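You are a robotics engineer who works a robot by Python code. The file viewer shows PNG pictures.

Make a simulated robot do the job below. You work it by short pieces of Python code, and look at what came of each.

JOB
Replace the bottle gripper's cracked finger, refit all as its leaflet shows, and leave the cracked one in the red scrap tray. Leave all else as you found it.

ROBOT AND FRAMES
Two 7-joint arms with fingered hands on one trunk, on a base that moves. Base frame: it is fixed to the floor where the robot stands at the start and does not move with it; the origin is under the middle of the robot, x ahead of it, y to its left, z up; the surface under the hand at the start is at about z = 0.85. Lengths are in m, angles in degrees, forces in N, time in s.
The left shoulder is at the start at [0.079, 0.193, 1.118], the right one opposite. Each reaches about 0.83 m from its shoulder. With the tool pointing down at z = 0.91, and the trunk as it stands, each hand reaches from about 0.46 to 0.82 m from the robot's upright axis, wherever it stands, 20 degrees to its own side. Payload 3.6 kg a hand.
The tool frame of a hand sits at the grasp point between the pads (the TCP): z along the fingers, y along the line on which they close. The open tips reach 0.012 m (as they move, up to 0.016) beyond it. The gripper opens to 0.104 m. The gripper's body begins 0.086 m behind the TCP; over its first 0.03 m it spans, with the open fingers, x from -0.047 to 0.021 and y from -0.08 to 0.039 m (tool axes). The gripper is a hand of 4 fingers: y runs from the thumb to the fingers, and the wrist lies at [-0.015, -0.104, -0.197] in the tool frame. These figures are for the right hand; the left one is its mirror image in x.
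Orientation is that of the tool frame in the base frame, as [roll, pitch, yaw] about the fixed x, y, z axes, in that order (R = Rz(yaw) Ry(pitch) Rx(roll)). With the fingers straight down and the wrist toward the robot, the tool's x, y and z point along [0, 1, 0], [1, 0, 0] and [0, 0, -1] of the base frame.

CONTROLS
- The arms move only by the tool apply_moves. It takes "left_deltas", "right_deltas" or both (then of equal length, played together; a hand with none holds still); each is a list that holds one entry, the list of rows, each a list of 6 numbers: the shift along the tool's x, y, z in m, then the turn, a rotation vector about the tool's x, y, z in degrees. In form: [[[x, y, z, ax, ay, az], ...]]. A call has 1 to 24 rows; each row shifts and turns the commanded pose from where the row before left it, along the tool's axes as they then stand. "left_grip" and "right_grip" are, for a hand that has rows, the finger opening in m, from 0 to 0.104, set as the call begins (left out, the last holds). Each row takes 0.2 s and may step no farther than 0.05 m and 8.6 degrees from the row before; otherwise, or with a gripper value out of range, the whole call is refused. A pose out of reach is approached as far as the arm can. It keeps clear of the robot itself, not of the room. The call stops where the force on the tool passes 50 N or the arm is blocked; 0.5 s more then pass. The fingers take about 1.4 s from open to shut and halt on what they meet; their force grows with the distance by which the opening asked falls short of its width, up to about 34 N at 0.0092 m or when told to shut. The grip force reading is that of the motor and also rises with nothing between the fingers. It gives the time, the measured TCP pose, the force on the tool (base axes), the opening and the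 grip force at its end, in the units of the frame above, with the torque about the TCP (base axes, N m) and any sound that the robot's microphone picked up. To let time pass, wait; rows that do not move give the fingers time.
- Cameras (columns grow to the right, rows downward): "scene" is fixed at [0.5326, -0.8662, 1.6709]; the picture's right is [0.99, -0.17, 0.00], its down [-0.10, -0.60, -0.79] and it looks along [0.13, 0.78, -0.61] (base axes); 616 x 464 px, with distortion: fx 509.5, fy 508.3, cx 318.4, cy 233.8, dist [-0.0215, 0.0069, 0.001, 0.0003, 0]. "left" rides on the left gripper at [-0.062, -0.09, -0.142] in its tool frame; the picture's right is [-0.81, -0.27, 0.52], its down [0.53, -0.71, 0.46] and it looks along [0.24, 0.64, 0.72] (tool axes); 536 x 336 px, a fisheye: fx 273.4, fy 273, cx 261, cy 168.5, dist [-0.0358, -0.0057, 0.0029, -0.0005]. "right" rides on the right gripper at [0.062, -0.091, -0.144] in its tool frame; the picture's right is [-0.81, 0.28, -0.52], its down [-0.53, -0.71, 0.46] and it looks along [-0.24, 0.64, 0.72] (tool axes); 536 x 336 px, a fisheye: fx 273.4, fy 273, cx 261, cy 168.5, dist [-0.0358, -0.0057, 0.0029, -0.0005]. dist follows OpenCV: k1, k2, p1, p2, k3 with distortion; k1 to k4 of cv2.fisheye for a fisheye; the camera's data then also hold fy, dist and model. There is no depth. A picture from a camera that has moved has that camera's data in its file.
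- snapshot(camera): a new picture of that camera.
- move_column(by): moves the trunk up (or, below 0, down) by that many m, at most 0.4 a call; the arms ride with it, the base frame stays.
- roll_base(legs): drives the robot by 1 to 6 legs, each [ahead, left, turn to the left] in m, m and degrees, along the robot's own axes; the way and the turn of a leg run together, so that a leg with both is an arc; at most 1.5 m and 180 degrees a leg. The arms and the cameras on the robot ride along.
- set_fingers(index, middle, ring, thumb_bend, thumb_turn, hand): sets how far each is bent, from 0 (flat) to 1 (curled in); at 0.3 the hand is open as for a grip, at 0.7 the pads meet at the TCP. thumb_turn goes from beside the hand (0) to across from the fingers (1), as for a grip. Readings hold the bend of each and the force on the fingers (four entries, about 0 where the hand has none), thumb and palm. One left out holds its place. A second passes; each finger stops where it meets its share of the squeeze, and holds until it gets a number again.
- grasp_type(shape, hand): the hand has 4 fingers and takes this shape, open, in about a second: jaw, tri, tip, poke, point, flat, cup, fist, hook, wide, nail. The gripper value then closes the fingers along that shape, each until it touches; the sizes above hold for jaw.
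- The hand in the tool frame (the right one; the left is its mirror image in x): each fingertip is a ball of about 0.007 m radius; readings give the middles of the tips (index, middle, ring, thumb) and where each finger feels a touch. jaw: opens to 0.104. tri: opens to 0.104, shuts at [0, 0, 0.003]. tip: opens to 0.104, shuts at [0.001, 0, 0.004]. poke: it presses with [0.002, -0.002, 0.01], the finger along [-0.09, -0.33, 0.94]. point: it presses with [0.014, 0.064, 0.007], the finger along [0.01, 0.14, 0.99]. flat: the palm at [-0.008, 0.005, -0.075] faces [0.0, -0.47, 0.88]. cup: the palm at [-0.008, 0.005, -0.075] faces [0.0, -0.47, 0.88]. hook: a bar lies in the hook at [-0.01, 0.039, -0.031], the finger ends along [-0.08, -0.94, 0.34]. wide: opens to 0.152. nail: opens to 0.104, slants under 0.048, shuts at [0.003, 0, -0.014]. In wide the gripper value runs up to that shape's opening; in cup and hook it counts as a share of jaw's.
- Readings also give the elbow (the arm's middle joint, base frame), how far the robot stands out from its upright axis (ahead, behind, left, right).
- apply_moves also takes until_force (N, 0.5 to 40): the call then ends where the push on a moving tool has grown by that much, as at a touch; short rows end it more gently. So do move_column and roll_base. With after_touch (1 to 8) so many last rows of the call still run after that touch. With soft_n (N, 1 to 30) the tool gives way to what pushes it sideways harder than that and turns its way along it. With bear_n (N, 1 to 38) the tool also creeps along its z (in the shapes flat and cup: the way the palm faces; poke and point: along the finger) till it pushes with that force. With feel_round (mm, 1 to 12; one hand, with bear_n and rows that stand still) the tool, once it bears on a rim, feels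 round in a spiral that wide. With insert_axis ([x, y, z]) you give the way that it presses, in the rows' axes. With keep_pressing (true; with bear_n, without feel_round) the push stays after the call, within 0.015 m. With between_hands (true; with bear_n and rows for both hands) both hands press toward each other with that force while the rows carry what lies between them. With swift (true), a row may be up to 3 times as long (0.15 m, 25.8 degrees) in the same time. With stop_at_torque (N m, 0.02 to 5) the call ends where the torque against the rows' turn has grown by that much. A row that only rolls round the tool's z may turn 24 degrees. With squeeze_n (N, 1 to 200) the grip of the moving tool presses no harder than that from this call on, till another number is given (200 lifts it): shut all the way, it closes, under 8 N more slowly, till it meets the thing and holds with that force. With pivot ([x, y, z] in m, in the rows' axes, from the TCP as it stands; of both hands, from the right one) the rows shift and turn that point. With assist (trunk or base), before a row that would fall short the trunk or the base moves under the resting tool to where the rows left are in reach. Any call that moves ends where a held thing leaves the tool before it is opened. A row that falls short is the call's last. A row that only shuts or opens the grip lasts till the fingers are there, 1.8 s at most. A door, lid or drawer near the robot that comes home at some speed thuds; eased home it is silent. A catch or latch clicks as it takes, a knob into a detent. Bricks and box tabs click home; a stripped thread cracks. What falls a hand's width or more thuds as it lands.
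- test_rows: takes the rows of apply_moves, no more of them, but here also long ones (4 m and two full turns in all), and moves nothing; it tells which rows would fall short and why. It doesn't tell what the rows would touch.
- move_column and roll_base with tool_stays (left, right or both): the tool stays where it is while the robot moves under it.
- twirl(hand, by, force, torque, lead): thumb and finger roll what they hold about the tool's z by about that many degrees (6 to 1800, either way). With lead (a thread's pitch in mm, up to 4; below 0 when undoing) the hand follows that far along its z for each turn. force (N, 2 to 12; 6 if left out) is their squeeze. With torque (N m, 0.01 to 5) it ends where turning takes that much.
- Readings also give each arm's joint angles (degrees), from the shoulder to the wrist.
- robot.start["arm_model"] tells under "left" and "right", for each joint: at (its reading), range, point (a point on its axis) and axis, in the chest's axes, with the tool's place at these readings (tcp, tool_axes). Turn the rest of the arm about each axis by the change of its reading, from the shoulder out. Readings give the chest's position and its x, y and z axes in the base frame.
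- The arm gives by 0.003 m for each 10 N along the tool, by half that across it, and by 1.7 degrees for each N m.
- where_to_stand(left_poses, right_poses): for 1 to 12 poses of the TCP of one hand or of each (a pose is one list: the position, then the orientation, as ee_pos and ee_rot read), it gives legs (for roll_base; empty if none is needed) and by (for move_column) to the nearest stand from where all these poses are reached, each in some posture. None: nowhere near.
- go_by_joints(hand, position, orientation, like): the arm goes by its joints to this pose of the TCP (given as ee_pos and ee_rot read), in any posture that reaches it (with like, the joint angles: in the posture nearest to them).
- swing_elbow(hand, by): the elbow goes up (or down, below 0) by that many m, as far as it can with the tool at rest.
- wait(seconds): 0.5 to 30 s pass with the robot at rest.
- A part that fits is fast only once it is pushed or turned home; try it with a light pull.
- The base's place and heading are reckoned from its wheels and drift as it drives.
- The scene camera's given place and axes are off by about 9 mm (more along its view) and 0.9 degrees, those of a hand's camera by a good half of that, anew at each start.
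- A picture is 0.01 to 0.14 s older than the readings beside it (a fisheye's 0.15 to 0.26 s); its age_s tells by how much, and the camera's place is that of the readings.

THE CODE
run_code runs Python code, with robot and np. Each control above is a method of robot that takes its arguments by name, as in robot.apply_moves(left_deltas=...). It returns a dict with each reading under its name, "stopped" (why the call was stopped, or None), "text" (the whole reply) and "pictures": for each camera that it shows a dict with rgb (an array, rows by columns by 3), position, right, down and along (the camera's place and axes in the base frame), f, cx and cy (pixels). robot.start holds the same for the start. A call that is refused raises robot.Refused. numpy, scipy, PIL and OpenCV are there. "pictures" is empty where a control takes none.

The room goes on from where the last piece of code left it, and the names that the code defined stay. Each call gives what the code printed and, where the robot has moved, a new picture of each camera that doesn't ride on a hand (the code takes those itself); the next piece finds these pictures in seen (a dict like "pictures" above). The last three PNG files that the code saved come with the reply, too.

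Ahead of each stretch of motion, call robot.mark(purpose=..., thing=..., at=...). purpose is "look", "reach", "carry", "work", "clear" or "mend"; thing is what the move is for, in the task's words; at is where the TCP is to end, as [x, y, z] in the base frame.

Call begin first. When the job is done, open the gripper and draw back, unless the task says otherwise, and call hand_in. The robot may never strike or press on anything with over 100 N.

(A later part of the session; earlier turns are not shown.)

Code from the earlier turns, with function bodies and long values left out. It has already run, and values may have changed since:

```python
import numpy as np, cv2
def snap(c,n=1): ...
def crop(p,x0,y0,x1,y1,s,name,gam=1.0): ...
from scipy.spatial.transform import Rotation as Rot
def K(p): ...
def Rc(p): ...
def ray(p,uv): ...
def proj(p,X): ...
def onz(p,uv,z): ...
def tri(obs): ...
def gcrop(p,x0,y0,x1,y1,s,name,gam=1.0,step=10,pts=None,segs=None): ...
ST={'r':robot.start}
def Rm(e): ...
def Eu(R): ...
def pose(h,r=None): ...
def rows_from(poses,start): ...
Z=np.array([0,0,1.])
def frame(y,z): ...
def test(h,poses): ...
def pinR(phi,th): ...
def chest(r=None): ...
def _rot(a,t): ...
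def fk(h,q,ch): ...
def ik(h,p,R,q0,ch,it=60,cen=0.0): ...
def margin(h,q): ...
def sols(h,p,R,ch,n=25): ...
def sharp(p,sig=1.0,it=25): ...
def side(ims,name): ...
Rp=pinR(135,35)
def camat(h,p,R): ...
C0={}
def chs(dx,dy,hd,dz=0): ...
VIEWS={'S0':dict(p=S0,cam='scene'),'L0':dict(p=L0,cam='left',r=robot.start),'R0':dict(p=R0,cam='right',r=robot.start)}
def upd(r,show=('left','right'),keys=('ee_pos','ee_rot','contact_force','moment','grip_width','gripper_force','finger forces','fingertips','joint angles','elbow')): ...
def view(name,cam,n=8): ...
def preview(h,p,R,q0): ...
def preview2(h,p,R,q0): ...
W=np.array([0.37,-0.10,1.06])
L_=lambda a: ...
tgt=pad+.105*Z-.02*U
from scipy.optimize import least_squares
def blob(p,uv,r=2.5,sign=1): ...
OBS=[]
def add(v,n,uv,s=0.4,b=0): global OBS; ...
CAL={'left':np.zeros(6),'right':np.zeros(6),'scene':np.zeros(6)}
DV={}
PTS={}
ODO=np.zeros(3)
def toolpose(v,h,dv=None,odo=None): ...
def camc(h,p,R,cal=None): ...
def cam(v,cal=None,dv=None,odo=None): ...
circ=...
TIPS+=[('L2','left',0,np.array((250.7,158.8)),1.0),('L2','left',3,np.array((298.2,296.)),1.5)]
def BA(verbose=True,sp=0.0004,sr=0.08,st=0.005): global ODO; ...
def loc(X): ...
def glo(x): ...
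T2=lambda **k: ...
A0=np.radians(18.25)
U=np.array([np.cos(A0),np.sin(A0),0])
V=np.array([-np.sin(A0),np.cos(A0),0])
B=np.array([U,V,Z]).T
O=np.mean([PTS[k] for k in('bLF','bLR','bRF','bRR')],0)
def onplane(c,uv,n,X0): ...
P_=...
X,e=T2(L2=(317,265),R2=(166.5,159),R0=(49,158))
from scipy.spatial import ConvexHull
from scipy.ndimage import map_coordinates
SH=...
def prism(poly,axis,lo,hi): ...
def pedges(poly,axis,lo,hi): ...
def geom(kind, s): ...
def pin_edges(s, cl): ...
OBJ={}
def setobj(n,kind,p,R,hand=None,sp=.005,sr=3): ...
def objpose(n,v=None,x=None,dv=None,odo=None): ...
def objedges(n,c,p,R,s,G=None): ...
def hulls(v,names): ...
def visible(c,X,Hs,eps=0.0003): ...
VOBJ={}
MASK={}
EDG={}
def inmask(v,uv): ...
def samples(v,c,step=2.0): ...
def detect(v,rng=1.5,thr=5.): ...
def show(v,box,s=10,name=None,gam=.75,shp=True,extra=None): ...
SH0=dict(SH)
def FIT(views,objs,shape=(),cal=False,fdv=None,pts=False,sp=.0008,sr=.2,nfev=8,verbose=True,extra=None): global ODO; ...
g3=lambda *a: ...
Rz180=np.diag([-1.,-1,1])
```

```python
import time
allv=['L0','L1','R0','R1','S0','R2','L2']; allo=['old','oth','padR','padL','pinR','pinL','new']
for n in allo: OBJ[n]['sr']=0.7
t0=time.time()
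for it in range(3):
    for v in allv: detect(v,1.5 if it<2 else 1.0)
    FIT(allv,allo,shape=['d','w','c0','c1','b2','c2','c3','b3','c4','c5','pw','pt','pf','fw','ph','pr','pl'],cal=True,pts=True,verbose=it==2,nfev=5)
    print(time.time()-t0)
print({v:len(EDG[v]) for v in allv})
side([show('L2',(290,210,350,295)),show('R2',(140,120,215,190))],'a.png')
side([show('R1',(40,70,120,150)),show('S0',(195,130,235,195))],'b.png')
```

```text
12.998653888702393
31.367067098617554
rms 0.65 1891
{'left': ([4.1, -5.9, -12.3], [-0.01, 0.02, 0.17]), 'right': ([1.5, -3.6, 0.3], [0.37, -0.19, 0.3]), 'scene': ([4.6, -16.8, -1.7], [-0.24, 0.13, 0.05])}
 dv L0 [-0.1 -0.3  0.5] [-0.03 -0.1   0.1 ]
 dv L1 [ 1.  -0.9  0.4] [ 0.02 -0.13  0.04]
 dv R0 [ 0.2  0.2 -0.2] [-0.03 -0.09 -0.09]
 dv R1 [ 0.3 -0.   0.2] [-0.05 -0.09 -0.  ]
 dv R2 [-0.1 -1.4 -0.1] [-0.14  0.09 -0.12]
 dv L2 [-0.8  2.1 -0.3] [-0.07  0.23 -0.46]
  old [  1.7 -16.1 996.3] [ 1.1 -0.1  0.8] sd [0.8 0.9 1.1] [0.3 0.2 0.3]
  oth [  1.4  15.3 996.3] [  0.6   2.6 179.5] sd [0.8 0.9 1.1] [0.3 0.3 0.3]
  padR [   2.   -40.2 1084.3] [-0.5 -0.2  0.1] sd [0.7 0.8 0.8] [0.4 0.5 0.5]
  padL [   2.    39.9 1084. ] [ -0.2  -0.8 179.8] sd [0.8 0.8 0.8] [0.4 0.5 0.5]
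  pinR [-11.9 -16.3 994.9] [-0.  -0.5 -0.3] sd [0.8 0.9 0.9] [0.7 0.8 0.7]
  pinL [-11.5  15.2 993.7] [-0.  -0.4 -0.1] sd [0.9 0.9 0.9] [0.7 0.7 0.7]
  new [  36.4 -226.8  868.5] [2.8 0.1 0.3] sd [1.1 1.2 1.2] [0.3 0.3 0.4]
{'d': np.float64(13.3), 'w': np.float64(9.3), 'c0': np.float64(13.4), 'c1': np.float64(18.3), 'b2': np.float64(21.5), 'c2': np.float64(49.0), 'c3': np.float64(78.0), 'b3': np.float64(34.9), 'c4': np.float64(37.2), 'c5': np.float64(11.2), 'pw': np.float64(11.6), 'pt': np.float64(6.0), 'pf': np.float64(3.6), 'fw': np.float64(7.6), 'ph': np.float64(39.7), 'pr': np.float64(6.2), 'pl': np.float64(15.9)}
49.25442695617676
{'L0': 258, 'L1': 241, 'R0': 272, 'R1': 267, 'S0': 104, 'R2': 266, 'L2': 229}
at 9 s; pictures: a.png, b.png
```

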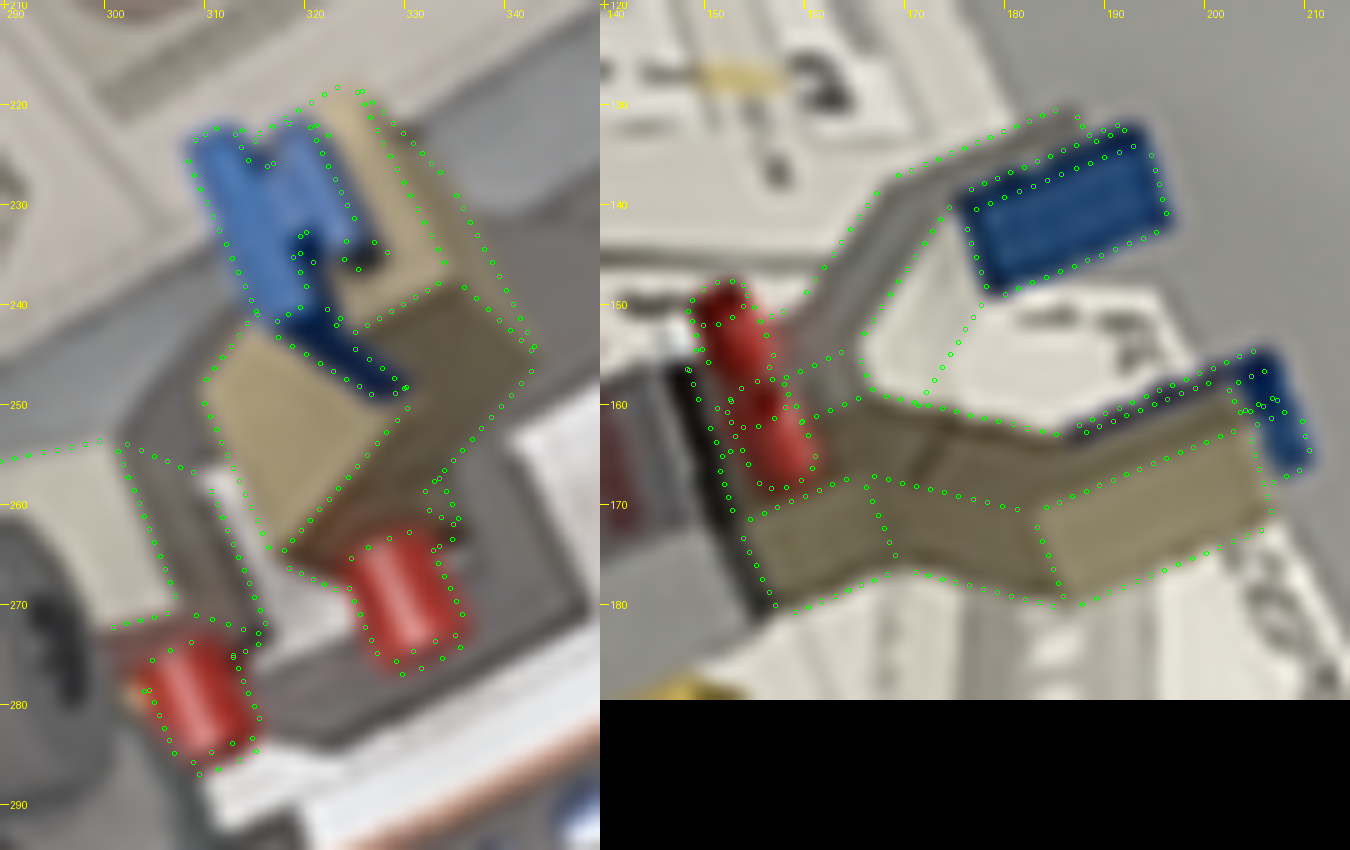

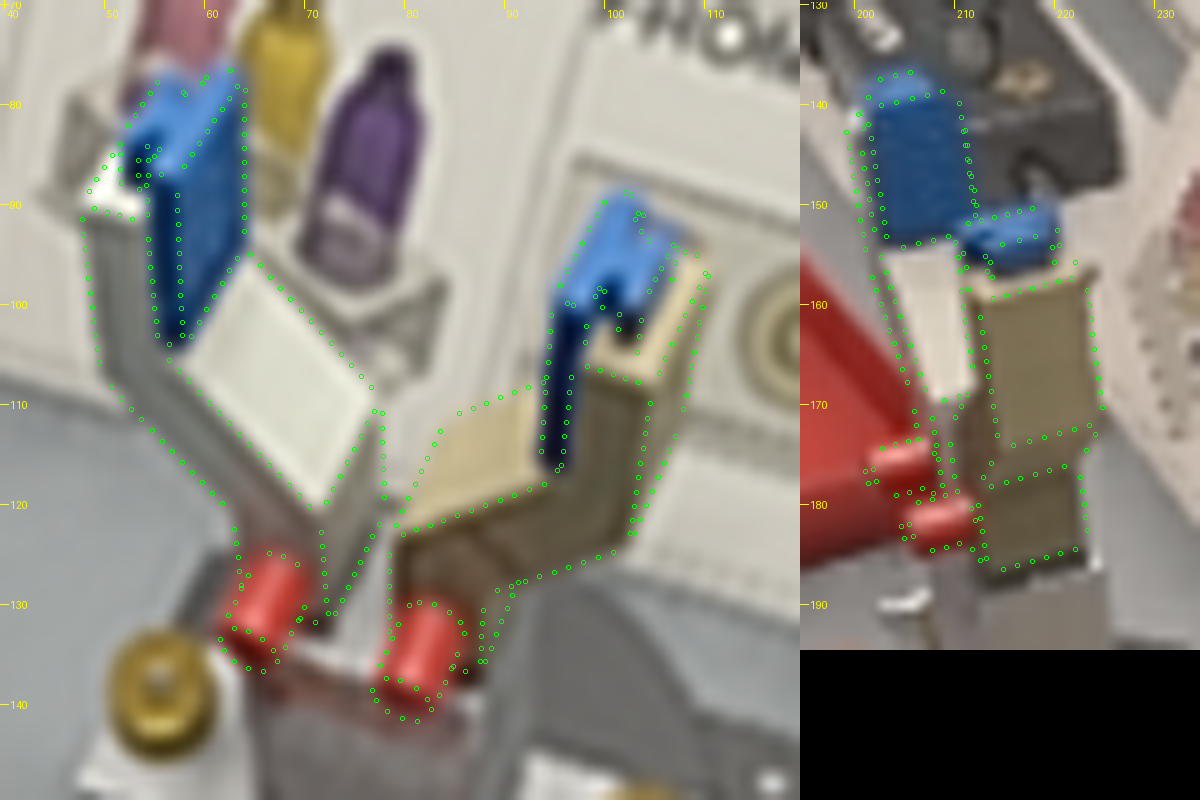

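```python
from scipy.interpolate import CubicSpline, PchipInterpolator
Ru=frame(U,-Z)
CMD={'left':(tgt.copy(),Rm([-180,0,108.5])),'right':(W.copy(),Rp.copy())}
def path(start,wps,vmax=0.03,wmax=6.0,nmin=3,n=None,ease=True):
    Ps=[start[0]]+[w[0] for w in wps]; Rs=[start[1]]+[w[1] for w in wps]
    rv=np.array([Rot.from_matrix(R@Rs[0].T).as_rotvec() for R in Rs])
    seg=[max(np.linalg.norm(Ps[i+1]-Ps[i])/vmax,np.degrees(Rot.from_matrix(Rs[i+1]@Rs[i].T).magnitude())/wmax,1e-6) for i in range(len(wps))]
    s=np.r_[0,np.cumsum(seg)]; f=PchipInterpolator(s,np.c_[np.array(Ps),rv])
    N=n or int(min(24,max(nmin,np.ceil(s[-1]*1.25)+1))); t=np.arange(1,N+1)/N
    if ease:
        w=np.minimum(1,np.minimum(np.arange(N)+.7,N-np.arange(N)-.5)/min(3,N/2)); t=np.cumsum(w)/w.sum()
    return [(x[:3],Rot.from_rotvec(x[3:]).as_matrix()@Rs[0]) for x in f(t*s[-1])]
def play(hp,show=None,hold=0,quiet=False,**kw):
    n=max(len(p) for p in hp.values()); a={}
    for h,ps in hp.items():
        rows=rows_from(ps,CMD[h]); a[h+'_deltas']=[rows+[[0.]*6]*(n-len(rows)+hold)]
    r=robot.apply_moves(**a,**kw)
    if quiet: ST['r']=r
    else: upd(r,show or list(hp))
    for h,ps in hp.items():
        m=pose(h); soft=any(k in kw for k in('bear_n','soft_n'))
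        CMD[h]=m if (r['stopped'] or soft) else ps[-1]
        if not quiet: print('  ',h,'meas-cmd uvz',((m[0]-ps[-1][0])@B*1e3).round(1),np.degrees(Rot.from_matrix(m[1]@ps[-1][1].T).as_rotvec()@B).round(2),'loc',(loc(m[0])*1e3).round(1),'F uvz',(np.array(r[h+'_contact_force'])@B).round(1),'M',(np.array(r[h+'_moment'])@B).round(2))
    return r
def go(h,wps,vmax=.03,wmax=6,n=None,ease=True,nmin=3,**kw): return play({h:path(CMD[h],wps,vmax,wmax,nmin,n,ease)},**kw)
def uncorr(p,R,v):
    d=DV[v]; return p-d[:3],Rot.from_rotvec(-d[3:]).as_matrix()@R
pg=g3(2.0,-37.5,1083.3)
t1=uncorr(pg+0.028*Z,Ru,'L2')
robot.mark(purpose='reach',thing='blue pad of the cracked finger',at=L_(t1[0]))
go('left',[t1],vmax=.02,left_grip=0.042)
view('L3','left');view('R3','right');view('S3','scene')
DV['L3']=DV['L2'].copy();DV['R3']=DV['R2'].copy()
for v in('L3','R3'): VOBJ[v]=list(allo)
def tipcirc(v,h,idx=(0,3)):
    c=cam(v); src=v
    p,R=toolpose(v,h)
    if VIEWS[v]['cam']!=h:
        w=('L' if h=='left' else 'R')+v[1:]
        if w in VIEWS: p,R=toolpose(w,h)
    T=np.array(VIEWS[v]['r'][h+'_fingertips'])@R.T+p
    return np.concatenate([circ(c,T[i]) for i in idx])
show('L3',(220,150,380,310),7,'a.png',extra=tipcirc('L3','left'))
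show('R3',(140,100,270,200),10,'b.png',extra=tipcirc('R3','left'))
```

```text
t 11.2 stopped: None | base [-0.0812, -0.0015, 0.1] chest [-0.0181, 0.0006, 1.1271]
  left {'ee_pos': [0.472, 0.2085, 1.1112], 'ee_rot': [-180.0, 0.0, 108.3], 'contact_force': [0.2, 0.6, -0.2], 'moment': [0.0, 0.0, 0.01], 'grip_width': 0.0377, 'gripper_force': 0.1, 'finger forces': [0.0, 0.0, 0.0, 0.0, 0.0, 0.0], 'fingertips': [[0.0004, 0.0272, 0.0035], [0.0096, -0.0036, -0.0467], [0.0255, -0.0067, -0.0557], [0.0007, -0.0284, 0.0029]], 'joint angles': [142.8, 48.6, -81.6, 103.7, 73.8, -98.7, 68.9], 'elbow': [0.2116, 0.4071, 1.2035]}
  > left joints allow a turn about the tool's z of: [130.0, -100.0]
   left meas-cmd uvz [-0.8 -0.2 -0.4] [-0.07  0.23 -0.41] loc [   2.   -39.8 1111.2] F uvz [ 0.4  0.5 -0.2] M [0.   0.   0.01]
at 11 s; pictures: scene, a.png, b.png
```

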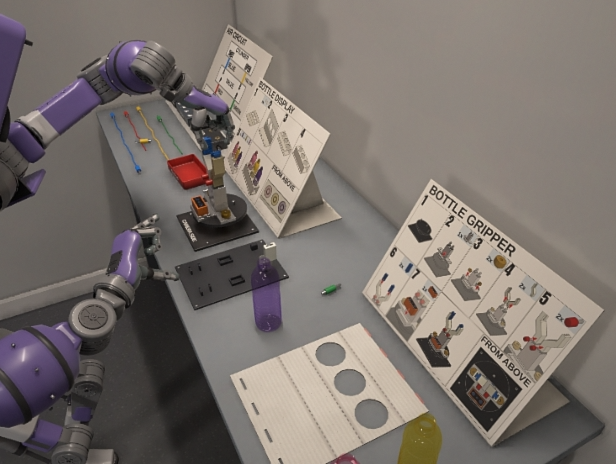

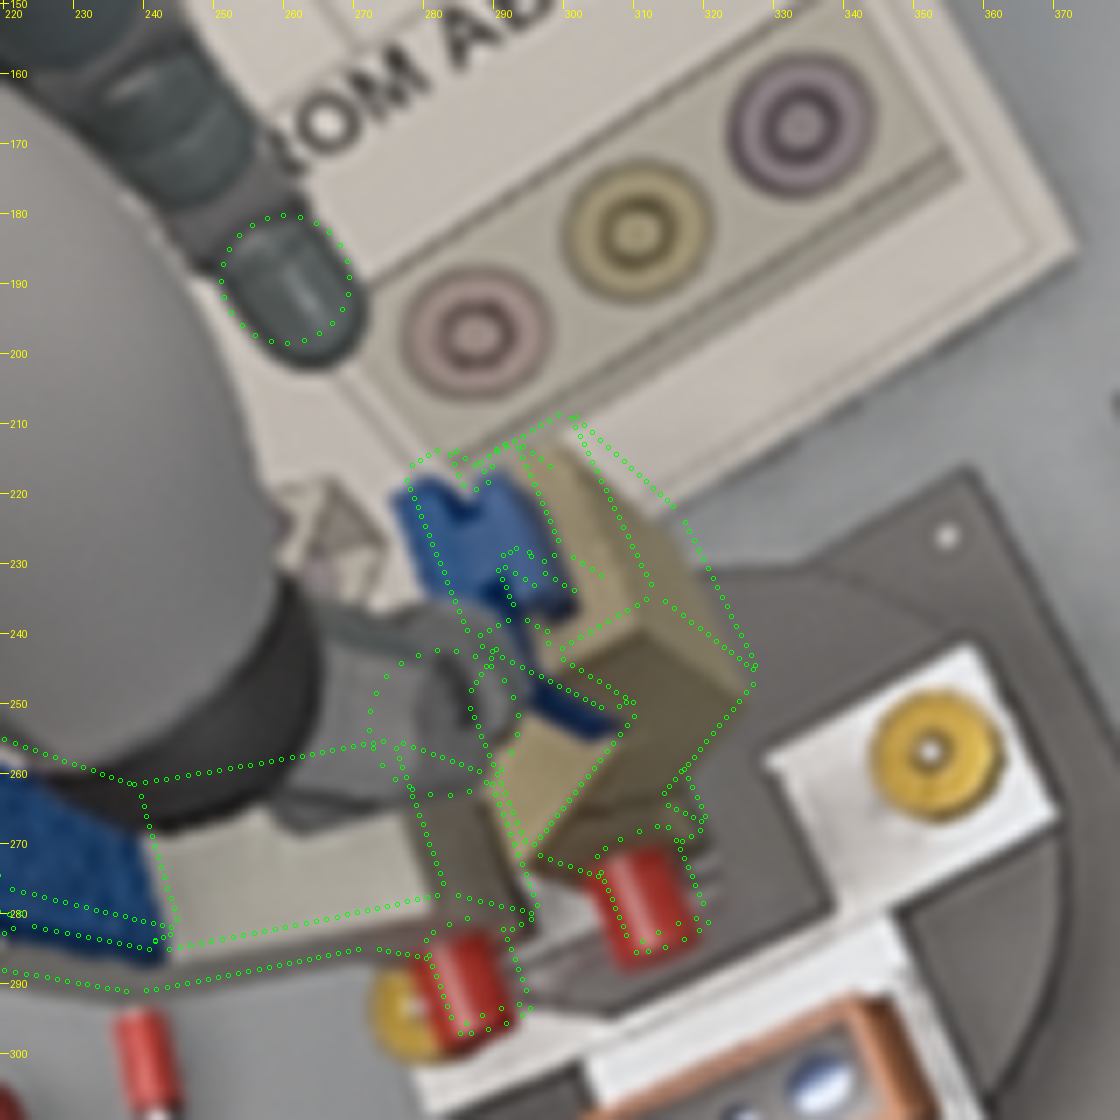

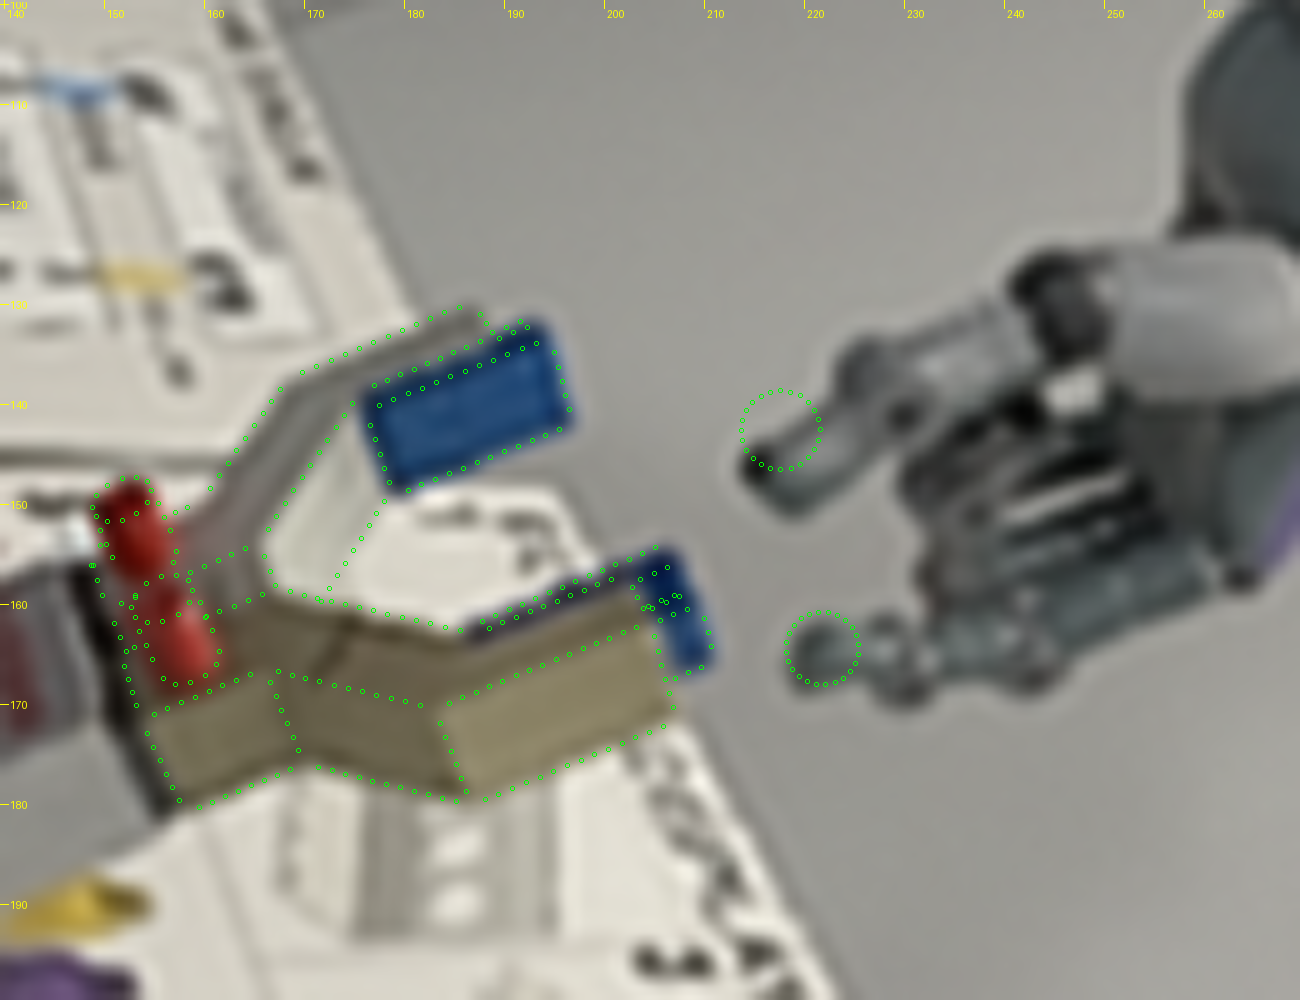

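```python
def tool_from_pic(h,p):
    R=Rc(p)@C0[h]['R'].T; return p['position']-R@C0[h]['t'],R
upd(robot.wait(seconds=0.5))
r=robot.snapshot(camera='left'); print(r['text'],r['taken'])
view('L3','left');view('R3','right');view('S3','scene')
for v in('L0','L1','L2','L3','R0','R1','R2','R3'):
    h=VIEWS[v]['cam']; a=tool_from_pic(h,VIEWS[v]['p']); b=pose(h,VIEWS[v]['r']); print(v,((a[0]-b[0])@B*1e3).round(1),np.degrees(Rot.from_matrix(a[1]@b[1].T).as_rotvec()@B).round(2))
show('L3',(220,150,380,310),7,'a.png',extra=tipcirc('L3','left'))
show('R3',(140,100,270,200),10,'b.png',extra=tipcirc('R3','left'))
```

```text
t 11.7 stopped: None | base [-0.0812, -0.0015, 0.1] chest [-0.0181, 0.0005, 1.1271]
  left {'ee_pos': [0.472, 0.2085, 1.1114], 'ee_rot': [-180.0, 0.0, 108.3], 'contact_force': [-0.3, 0.0, -0.8], 'moment': [0.01, 0.0, -0.02], 'grip_width': 0.0408, 'gripper_force': 0.0, 'finger forces': [0.0, 0.0, 0.0, 0.0, 0.0, 0.0], 'fingertips': [[0.0, 0.0278, 0.0037], [0.0096, -0.0036, -0.0467], [0.0253, -0.0076, -0.0553], [0.0008, -0.03, 0.0031]], 'joint angles': [142.8, 48.6, -81.6, 103.7, 73.8, -98.8, 68.8], 'elbow': [0.2116, 0.4071, 1.2035]}
  right {'ee_pos': [0.3691, -0.1009, 1.0597], 'ee_rot': [119.8, 35.3, 153.0], 'contact_force': [-0.8, 0.9, 0.6], 'moment': [-0.02, 0.01, 0.04], 'grip_width': 0.1041, 'gripper_force': 0.2, 'finger forces': [0.0, 0.1, 0.1, 0.1, 0.1, 0.0], 'fingertips': [[0.0012, 0.0575, 0.0021], [-0.0087, -0.0037, -0.0465], [-0.0246, -0.007, -0.0553], [-0.0004, -0.0601, 0.0019]], 'joint angles': [98.6, 82.8, -74.6, 131.6, 20.1, 20.9, 27.6], 'elbow': [0.062, -0.4965, 1.098]}
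taken 
L0 [0. 0. 0.] [-0.  0.  0.]
L1 [1.4 1.8 0.5] [-0.06 -0.    0.01]
L2 [-1.2  0.5 -1.3] [0.11 0.2  0.05]
L3 [ 3.6  1.7 -2.2] [0.13 0.22 0.21]
R0 [-0.  0.  0.] [-0. -0.  0.]
R1 [ 0.3 -0.6  0.8] [ 0.05  0.02 -0.07]
R2 [ 0.9 -1.2 -0.3] [-0.11 -0.01 -0.28]
R3 [2.  0.  0.7] [-0.06  0.04 -0.17]
at 12 s; pictures: scene, a.png, b.png
```

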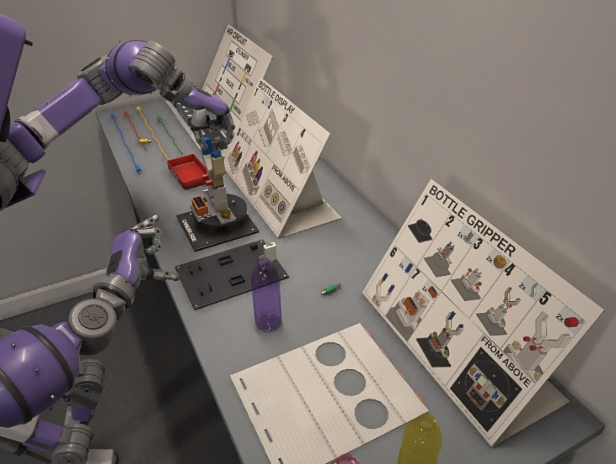

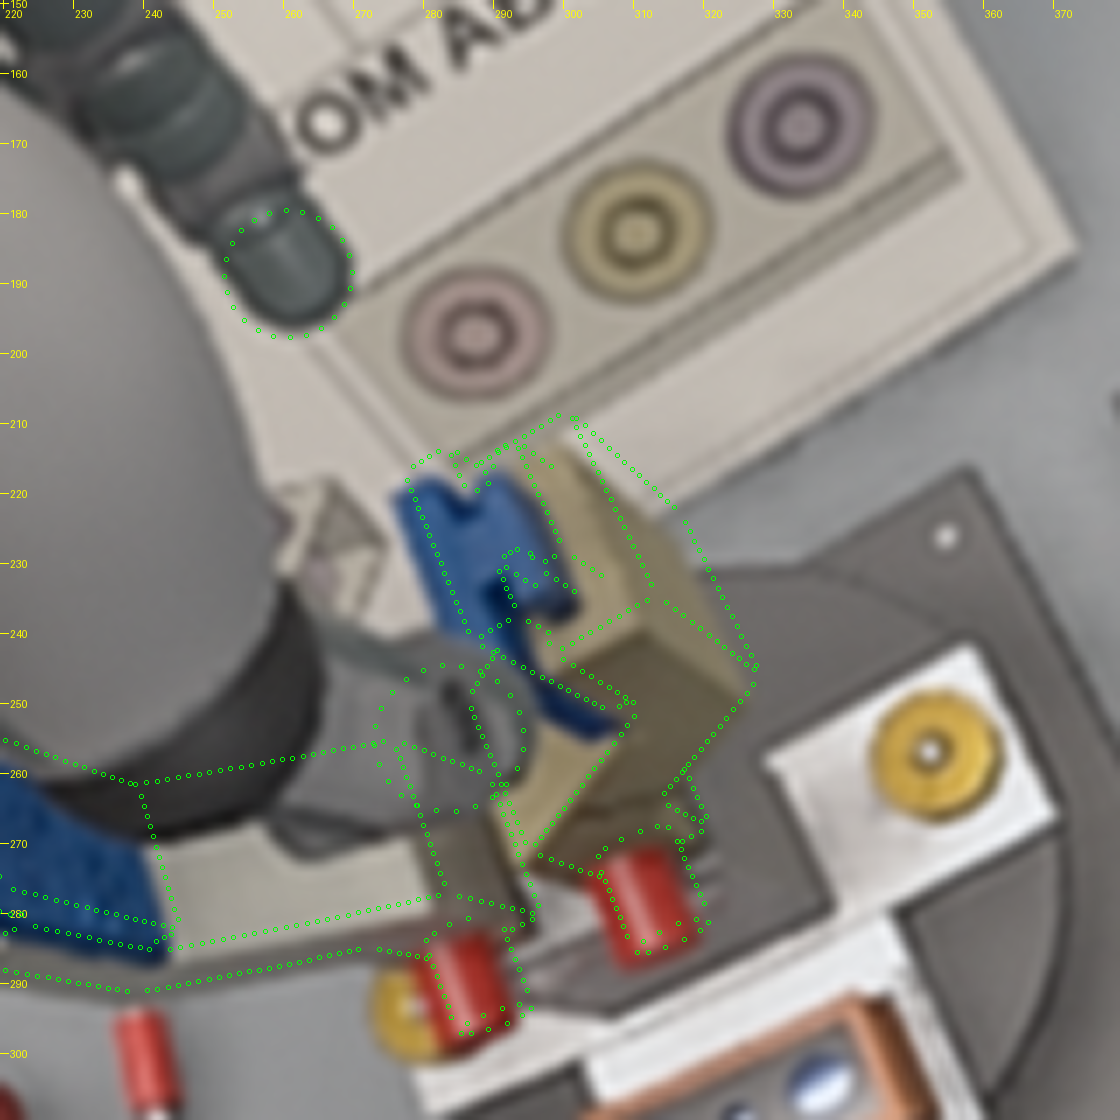

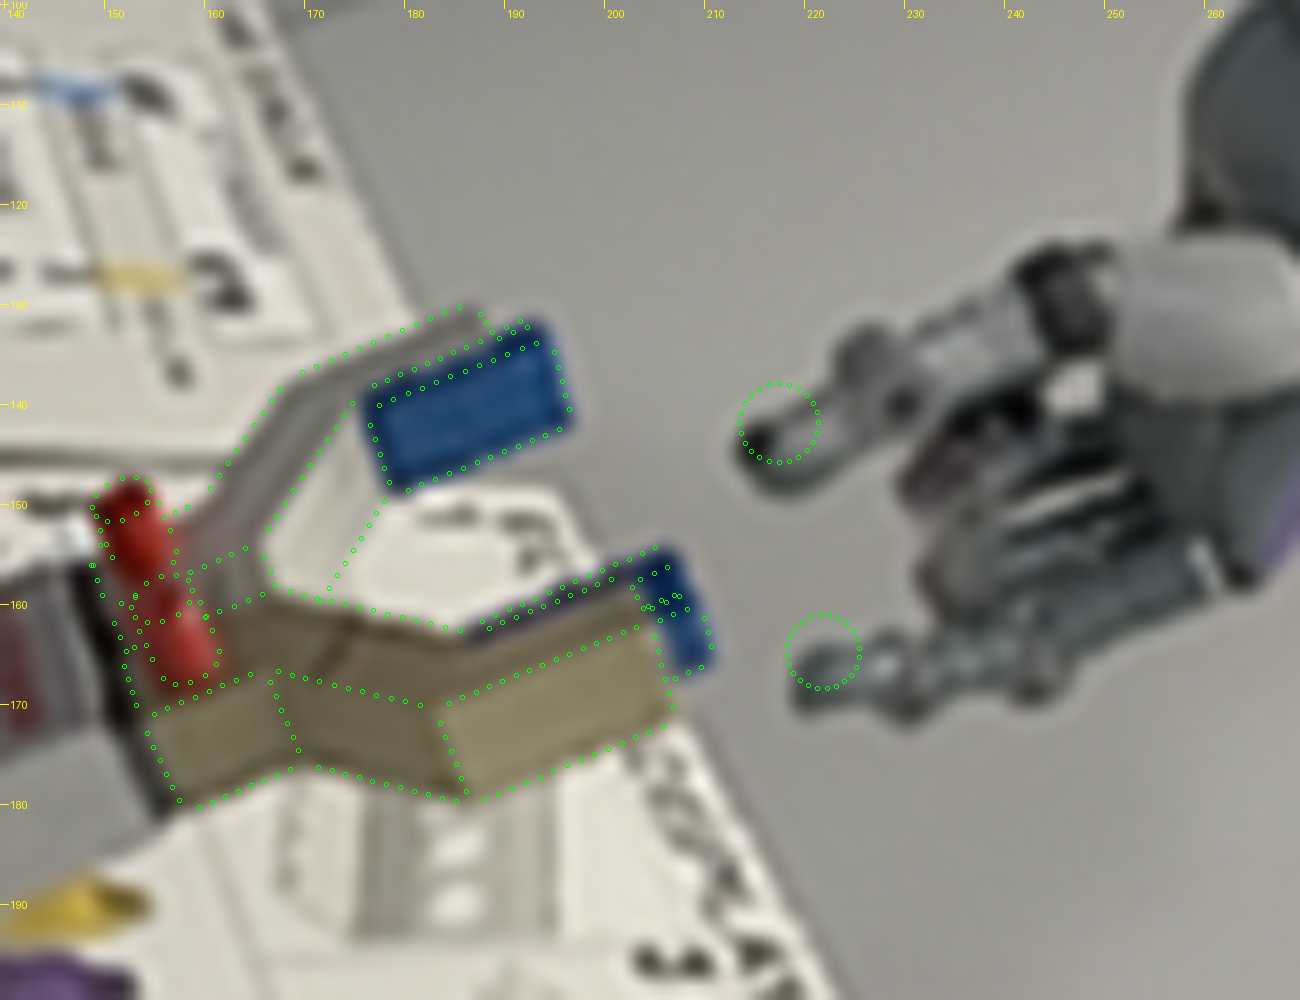

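```python
def autoblobs(v,off=(0,0),names=None,s=.3):
    c=cam(v); got=[]
    for n in names or PTS:
        if n=='dTR': continue
        uv=proj(c,PTS[n])[0]+off
        if inmask(v,uv[None])[0] or (PTS[n]-c['position'])@c['along']<0.02: continue
        try: q=blob(c,uv)
        except Exception: q=None
        if q is None or np.linalg.norm(q-uv)>2: continue
        g=c['f32'].mean(2); ring=np.array([map_coordinates(g,[[q[1]+3*np.sin(t)],[q[0]+3*np.cos(t)]],order=1)[0] for t in np.arange(8)*np.pi/4]); ctr=map_coordinates(g,[[q[1]],[q[0]]],order=1)[0]
        if ctr-np.percentile(ring,70)<10: continue
        add(v,n,q,s); got.append((n,(q-uv).round(1).tolist()))
    return got
HANDL=[(0,120),(90,140),(185,98),(215,105),(262,160),(272,190),(268,200),(256,200),(264,232),(292,244),(297,262),(280,272),(235,274),(200,250),(150,290),(100,336),(0,336)]
MASK['L3']=[HANDL]
print(autoblobs('L3',(-1,2)))
for n in('ring0','ring1','ring2'): pass
FIT(['L3'],[],sp=.003,sr=.5)
detect('L3',2);FIT(['L3'],[],sp=.003,sr=.5);detect('L3',1.2);FIT(['L3'],[],sp=.003,sr=.5)
for v in('L0','L1','L2','L3','R0','R1','R2'):
    h=VIEWS[v]['cam']; a=tool_from_pic(h,VIEWS[v]['p']); b=pose(h,VIEWS[v]['r']); print(v,'pic-read',((a[0]-b[0])@B*1e3).round(1),np.degrees(Rot.from_matrix(a[1]@b[1].T).as_rotvec()@B).round(2),'fit-read',(DV[v][:3]@B*1e3).round(1),np.degrees(DV[v][3:]@B).round(2))
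for v in('L0','L1','L2','L3','R0','R1','R2','R3'):
    h=VIEWS[v]['cam']; P_,R_,_,_=fk(h,VIEWS[v]['r'][h+'_joint angles'],chest(VIEWS[v]['r'])); b=pose(h,VIEWS[v]['r']); print(v,'fk-read',((P_-b[0])@B*1e3).round(1),np.degrees(Rot.from_matrix(R_@b[1].T).as_rotvec()@B).round(2))
```

```text
[('bRF', [0.7, 0.6]), ('bRR', [1.2, 0.0]), ('kLF', [-0.2, 1.8]), ('kLR', [1.8, 0.3]), ('ring0', [1.7, -0.5]), ('ring1', [1.7, -0.4]), ('ring2', [1.8, -0.4])]
rms 0.44 20
 dv L3 [ 1.  -0.5 -0.1] [ 0.14 -0.02  0.22]
rms 1.11 432
 dv L3 [ 1.5 -0.8 -0.5] [0.18 0.07 0.29]
rms 0.7 427
 dv L3 [ 1.6 -0.8 -0.6] [0.17 0.1  0.31]
L0 pic-read [0. 0. 0.] [-0.  0.  0.] fit-read [-0.1 -0.3  0.5] [-0.03 -0.1   0.1 ]
L1 pic-read [1.4 1.8 0.5] [-0.06 -0.    0.01] fit-read [ 1.  -0.9  0.4] [ 0.02 -0.13  0.04]
L2 pic-read [-1.2  0.5 -1.3] [0.11 0.2  0.05] fit-read [-0.8  2.1 -0.3] [-0.07  0.23 -0.46]
L3 pic-read [ 3.6  1.7 -2.2] [0.13 0.22 0.21] fit-read [ 1.6 -0.8 -0.6] [0.17 0.1  0.31]
R0 pic-read [-0.  0.  0.] [-0. -0.  0.] fit-read [ 0.2  0.2 -0.2] [-0.03 -0.09 -0.09]
R1 pic-read [ 0.3 -0.6  0.8] [ 0.05  0.02 -0.07] fit-read [ 0.3 -0.   0.2] [-0.05 -0.09 -0.  ]
R2 pic-read [ 0.9 -1.2 -0.3] [-0.11 -0.01 -0.28] fit-read [-0.1 -1.4 -0.1] [-0.14  0.09 -0.12]
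L0 fk-read [-1. -1.  0.] [-0.11 -0.09 -0.12]
L1 fk-read [-0.6  0.1 -0.8] [-0.11 -0.09 -0.17]
L2 fk-read [-1.3  0.   0.5] [-0.06  0.09 -0.02]
L3 fk-read [ 0.7  0.5 -0. ] [0.08 0.09 0.09]
R0 fk-read [ 0.3 -0.7 -1.4] [-0.05 -0.   -0.05]
R1 fk-read [-0.4 -0.1 -0.9] [-0.05 -0.    0.01]
R2 fk-read [-0.7  0.8 -0.1] [-0.04 -0.07  0.01]
R3 fk-read [0.2 1.4 0.5] [-0.03  0.02  0.02]
at 12 s; pictures: none, as the robot has not moved
```

```python
def toolpose(v,h,dv=None,odo=None):
    dv=DV if dv is None else dv; odo=ODO if odo is None else odo
    w=v if VIEWS[v]['cam']==h else ('L' if h=='left' else 'R')+v[1:]
    p,R=pose(h,VIEWS[v]['r']); d=dv.get(w)
    if v in('L0','R0'):
        Q=Rot.from_euler('z',odo[2]).as_matrix(); p=Q@p+[odo[0],odo[1],0]; R=Q@R
    if d is not None: p=p+d[:3]; R=Rot.from_rotvec(d[3:]).as_matrix()@R
    return p,R
TIPS+=[('R3','left',3,np.array((217.7,144.8)),.7),('R3','left',0,np.array((222.3,167.3)),.7),('L3','left',0,np.array((260.8,188.6)),.7)]
print(autoblobs('R3'))
allv=['L0','L1','R0','R1','S0','R2','L2','R3','L3']
for n in allo: OBJ[n]['sr']=1.5
for it in range(2):
    for v in allv: detect(v,1.2)
    FIT(allv,allo,shape=['d','w','c0','c1','b2','c2','c3','b3','c4','c5','pw','pt','pf','fw','ph','pr','pl'],cal=True,pts=True,verbose=it==1,nfev=6,sp=.001,sr=.25)
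p,R=toolpose('L3','left'); print('tips',loc(np.array(VIEWS['L3']['r']['left_fingertips'])@R.T+p)*1e3)
show('L3',(240,170,340,300),9,'a.png',extra=tipcirc('L3','left'))
show('R3',(140,120,240,190),12,'b.png',extra=tipcirc('R3','left'))
```

```text
[('bRF', [-0.3, 0.5]), ('kLF', [-0.3, 0.3]), ('kRF', [-0.1, 1.7]), ('ring0', [-0.2, 0.5]), ('ring1', [0.0, 0.4]), ('ring2', [-0.0, 0.6])]
rms 0.65 2599
{'left': ([3.9, -6.0, -12.3], [-0.0, 0.05, 0.07]), 'right': ([2.1, -4.1, 0.1], [0.34, -0.23, 0.28]), 'scene': ([4.9, -17.4, -2.4], [-0.18, 0.1, 0.14])}
 dv L0 [-0.2 -0.4  0.4] [-0.08 -0.12  0.05]
 dv L1 [ 0.3 -0.8  0.3] [ 0.   -0.14 -0.04]
 dv R0 [ 0.3  0.2 -0.1] [-0.05 -0.08 -0.08]
 dv R1 [-0.1  0.3  0.2] [-0.08 -0.05  0.  ]
 dv R2 [-0.5 -1.1 -0.2] [-0.07  0.06 -0.07]
 dv L2 [-1.5  2.9 -0.4] [-0.17  0.21 -0.53]
 dv R3 [ 0.5  0.2 -0. ] [ 0.01  0.05 -0.01]
 dv L3 [ 0.8 -0.2 -0.4] [0.13 0.04 0.23]
  old [  0.6 -15.5 996.6] [1.3 0.  0.6] sd [0.8 0.8 1. ] [0.2 0.2 0.3]
  oth [  0.3  15.7 996.6] [  0.4   3.  179.4] sd [0.8 0.8 1. ] [0.2 0.2 0.3]
  padR [   0.9  -39.5 1084.5] [-0.2  0.3  0.4] sd [0.7 0.7 0.7] [0.4 0.5 0.5]
  padL [   0.8   40.3 1084.4] [ -0.2  -0.7 179.5] sd [0.8 0.7 0.7] [0.4 0.5 0.5]
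  pinR [-12.9 -16.  995.4] [-0.2 -2.2 -1.1] sd [0.8 0.8 0.8] [1.5 1.7 1.2]
  pinL [-12.7  16.3 994.4] [-0.2 -2.3 -0.1] sd [0.8 0.8 0.8] [1.5 1.6 1.1]
  new [  35.6 -226.2  868.6] [3.  0.1 0.4] sd [1.  1.  1.1] [0.2 0.2 0.3]
{'d': np.float64(13.2), 'w': np.float64(9.3), 'c0': np.float64(13.5), 'c1': np.float64(18.4), 'b2': np.float64(21.3), 'c2': np.float64(49.1), 'c3': np.float64(78.2), 'b3': np.float64(34.7), 'c4': np.float64(37.1), 'c5': np.float64(11.2), 'pw': np.float64(11.7), 'pt': np.float64(5.9), 'pf': np.float64(3.7), 'fw': np.float64(7.7), 'ph': np.float64(39.9), 'pr': np.float64(6.3), 'pl': np.float64(15.6)}
tips [[  30.5608  -39.814  1107.3094]
 [  -0.8492  -30.4784 1157.7528]
 [  -4.92    -14.817  1166.39  ]
 [ -27.2419  -39.2994 1107.9527]]
at 12 s; pictures: a.png, b.png
```

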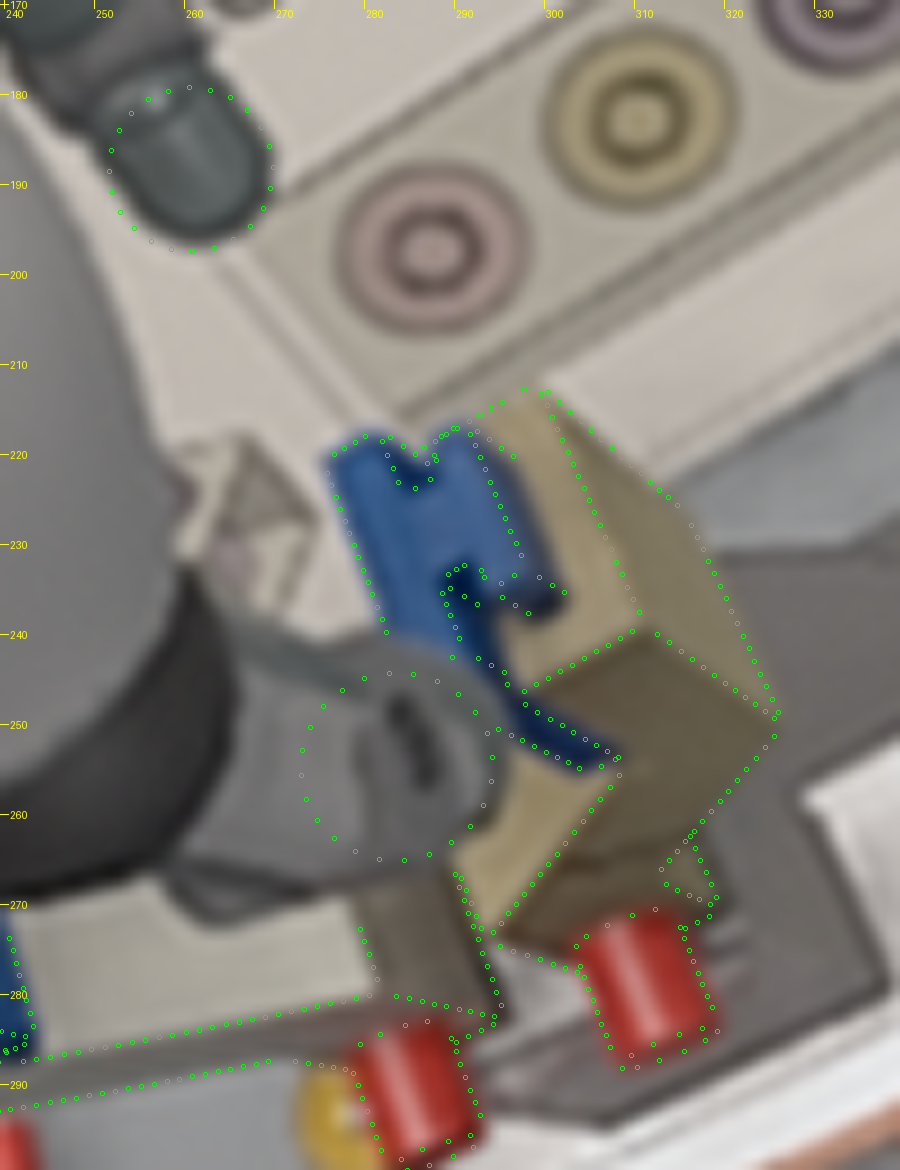

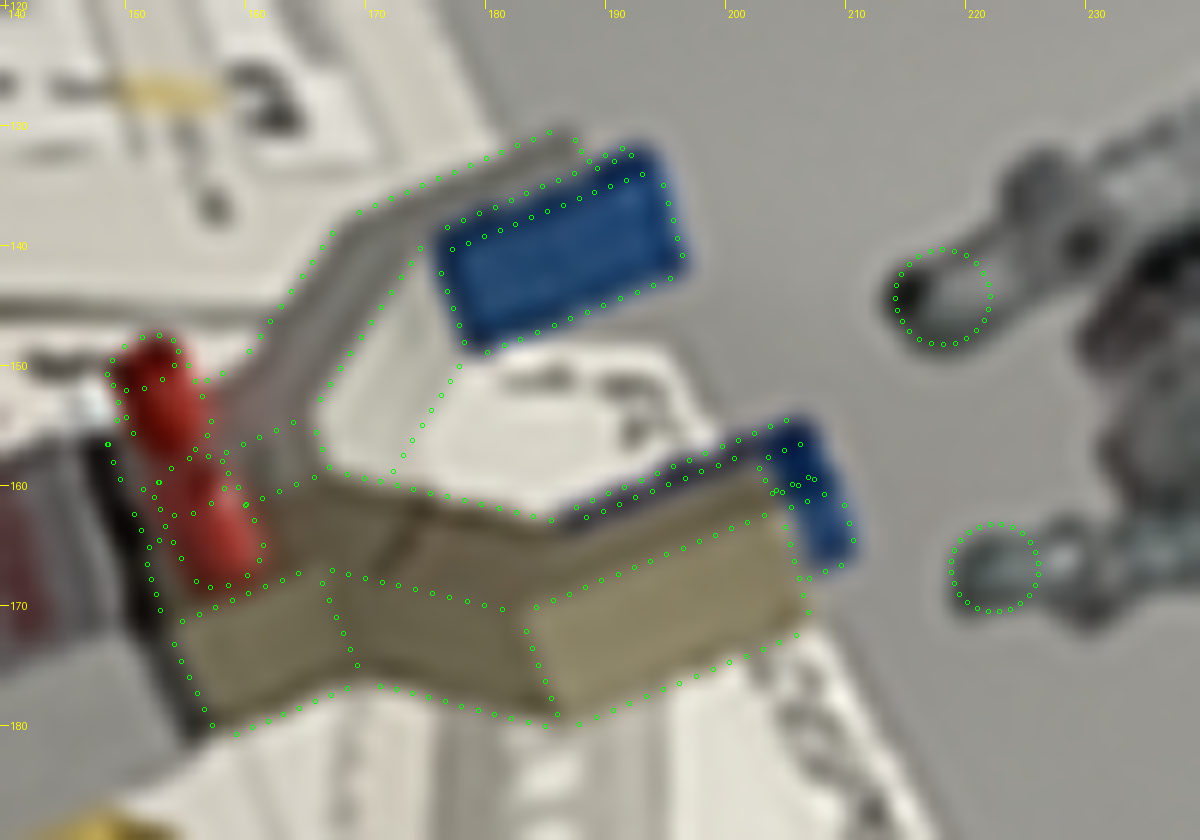

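```python
def rel(h,du=0,dv=0,dz=0,rot=None):
    p,R=CMD[h]; return p+B@np.array([du,dv,dz])*1e-3,(R if rot is None else Rot.from_rotvec(np.radians(B@np.array(rot,float))).as_matrix()@R)
def grip(h,w,n=1,**kw): return play({h:[CMD[h]]*n},**{h+'_grip':w},**kw)
NV=[3]
def views(objs=None,scene=True,settle=False):
    if settle: ST['r']=robot.wait(seconds=0.5)
    NV[0]+=1; k=NV[0]
    for c,h in(('L','left'),('R','right'))+((('S','scene'),) if scene else ()):
        view(f'{c}{k}',h,6); VOBJ[f'{c}{k}']=list(objs if objs is not None else VOBJ[f'L{k-1}'])
    print('views',k); return k
t=rel('left',-.6,2.8,-27.6)
robot.mark(purpose='reach',thing='blue pad of the cracked finger',at=L_(t[0]))
go('left',[rel('left',-.5,2.5,-14),t],vmax=.008)
grip('left',0.0,squeeze_n=20)
upd(robot.wait(seconds=.5),['left'])
views()
side([show('L4',(230,170,330,290),7,extra=tipcirc('L4','left')),show('R4',(170,130,240,190),10,extra=tipcirc('R4','left'))],'a.png')
```

```text
t 13.2 stopped: None | base [-0.0812, -0.0015, 0.1] chest [-0.0181, 0.0006, 1.1275]
  left {'ee_pos': [0.4709, 0.2116, 1.0846], 'ee_rot': [179.6, 0.2, 108.8], 'contact_force': [-0.2, 0.7, -0.5], 'moment': [-0.01, 0.01, 0.01], 'grip_width': 0.0408, 'gripper_force': 0.0, 'finger forces': [0.1, 0.1, 0.0, 0.1, 0.0, 0.0], 'fingertips': [[0.0, 0.0278, 0.0037], [0.0096, -0.0036, -0.0467], [0.0253, -0.0076, -0.0553], [0.0008, -0.03, 0.0031]], 'joint angles': [140.8, 51.0, -83.6, 107.7, 71.8, -96.1, 71.5], 'elbow': [0.2046, 0.4202, 1.1913]}
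  > left joints allow a turn about the tool's z of: [140.0, -110.0]
   left meas-cmd uvz [-0.2  0.3  0.6] [-0.27 -0.17  0.09] loc [   1.9  -36.5 1084.6] F uvz [ 0.   0.7 -0.5] M [-0.01  0.01  0.01]
t 14.9 stopped: None | base [-0.0812, -0.0015, 0.1] chest [-0.0182, 0.0006, 1.1275]
  left {'ee_pos': [0.4707, 0.2117, 1.0847], 'ee_rot': [179.8, 0.1, 108.8], 'contact_force': [-0.4, 0.1, 0.3], 'moment': [0.02, -0.01, 0.05], 'grip_width': 0.0185, 'gripper_force': 20.3, 'finger forces': [17.8, 0.0, 0.0, 0.1, 18.0, 0.1], 'fingertips': [[-0.0012, 0.0149, 0.004], [0.0084, -0.004, -0.0523], [0.0245, -0.0064, -0.0593], [0.0004, -0.0171, 0.0032]], 'joint angles': [140.8, 51.0, -83.6, 107.7, 71.8, -96.2, 71.5], 'elbow': [0.2046, 0.4202, 1.1913]}
  > left joints allow a turn about the tool's z of: [140.0, -110.0]
   left meas-cmd uvz [-0.4  0.5  0.7] [-0.17  0.03  0.09] loc [   1.8  -36.3 1084.7] F uvz [-0.3  0.2  0.3] M [ 0.02 -0.02  0.05]
t 15.5 stopped: None | base [-0.0812, -0.0015, 0.1] chest [-0.0182, 0.0006, 1.1275]
  left {'ee_pos': [0.4707, 0.2117, 1.0849], 'ee_rot': [179.8, 0.2, 108.9], 'contact_force': [-1.1, 0.1, 0.1], 'moment': [-0.02, 0.01, 0.06], 'grip_width': 0.0188, 'gripper_force': 20.1, 'finger forces': [17.4, 0.1, 0.1, 0.0, 17.6, 0.1], 'fingertips': [[-0.0012, 0.0149, 0.004], [0.0086, -0.0041, -0.0571], [0.0248, -0.0052, -0.0641], [0.0004, -0.0171, 0.0032]], 'joint angles': [140.9, 51.0, -83.6, 107.6, 71.8, -96.2, 71.5], 'elbow': [0.2046, 0.4202, 1.1913]}
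views 4
at 15 s; pictures: scene, a.png
```

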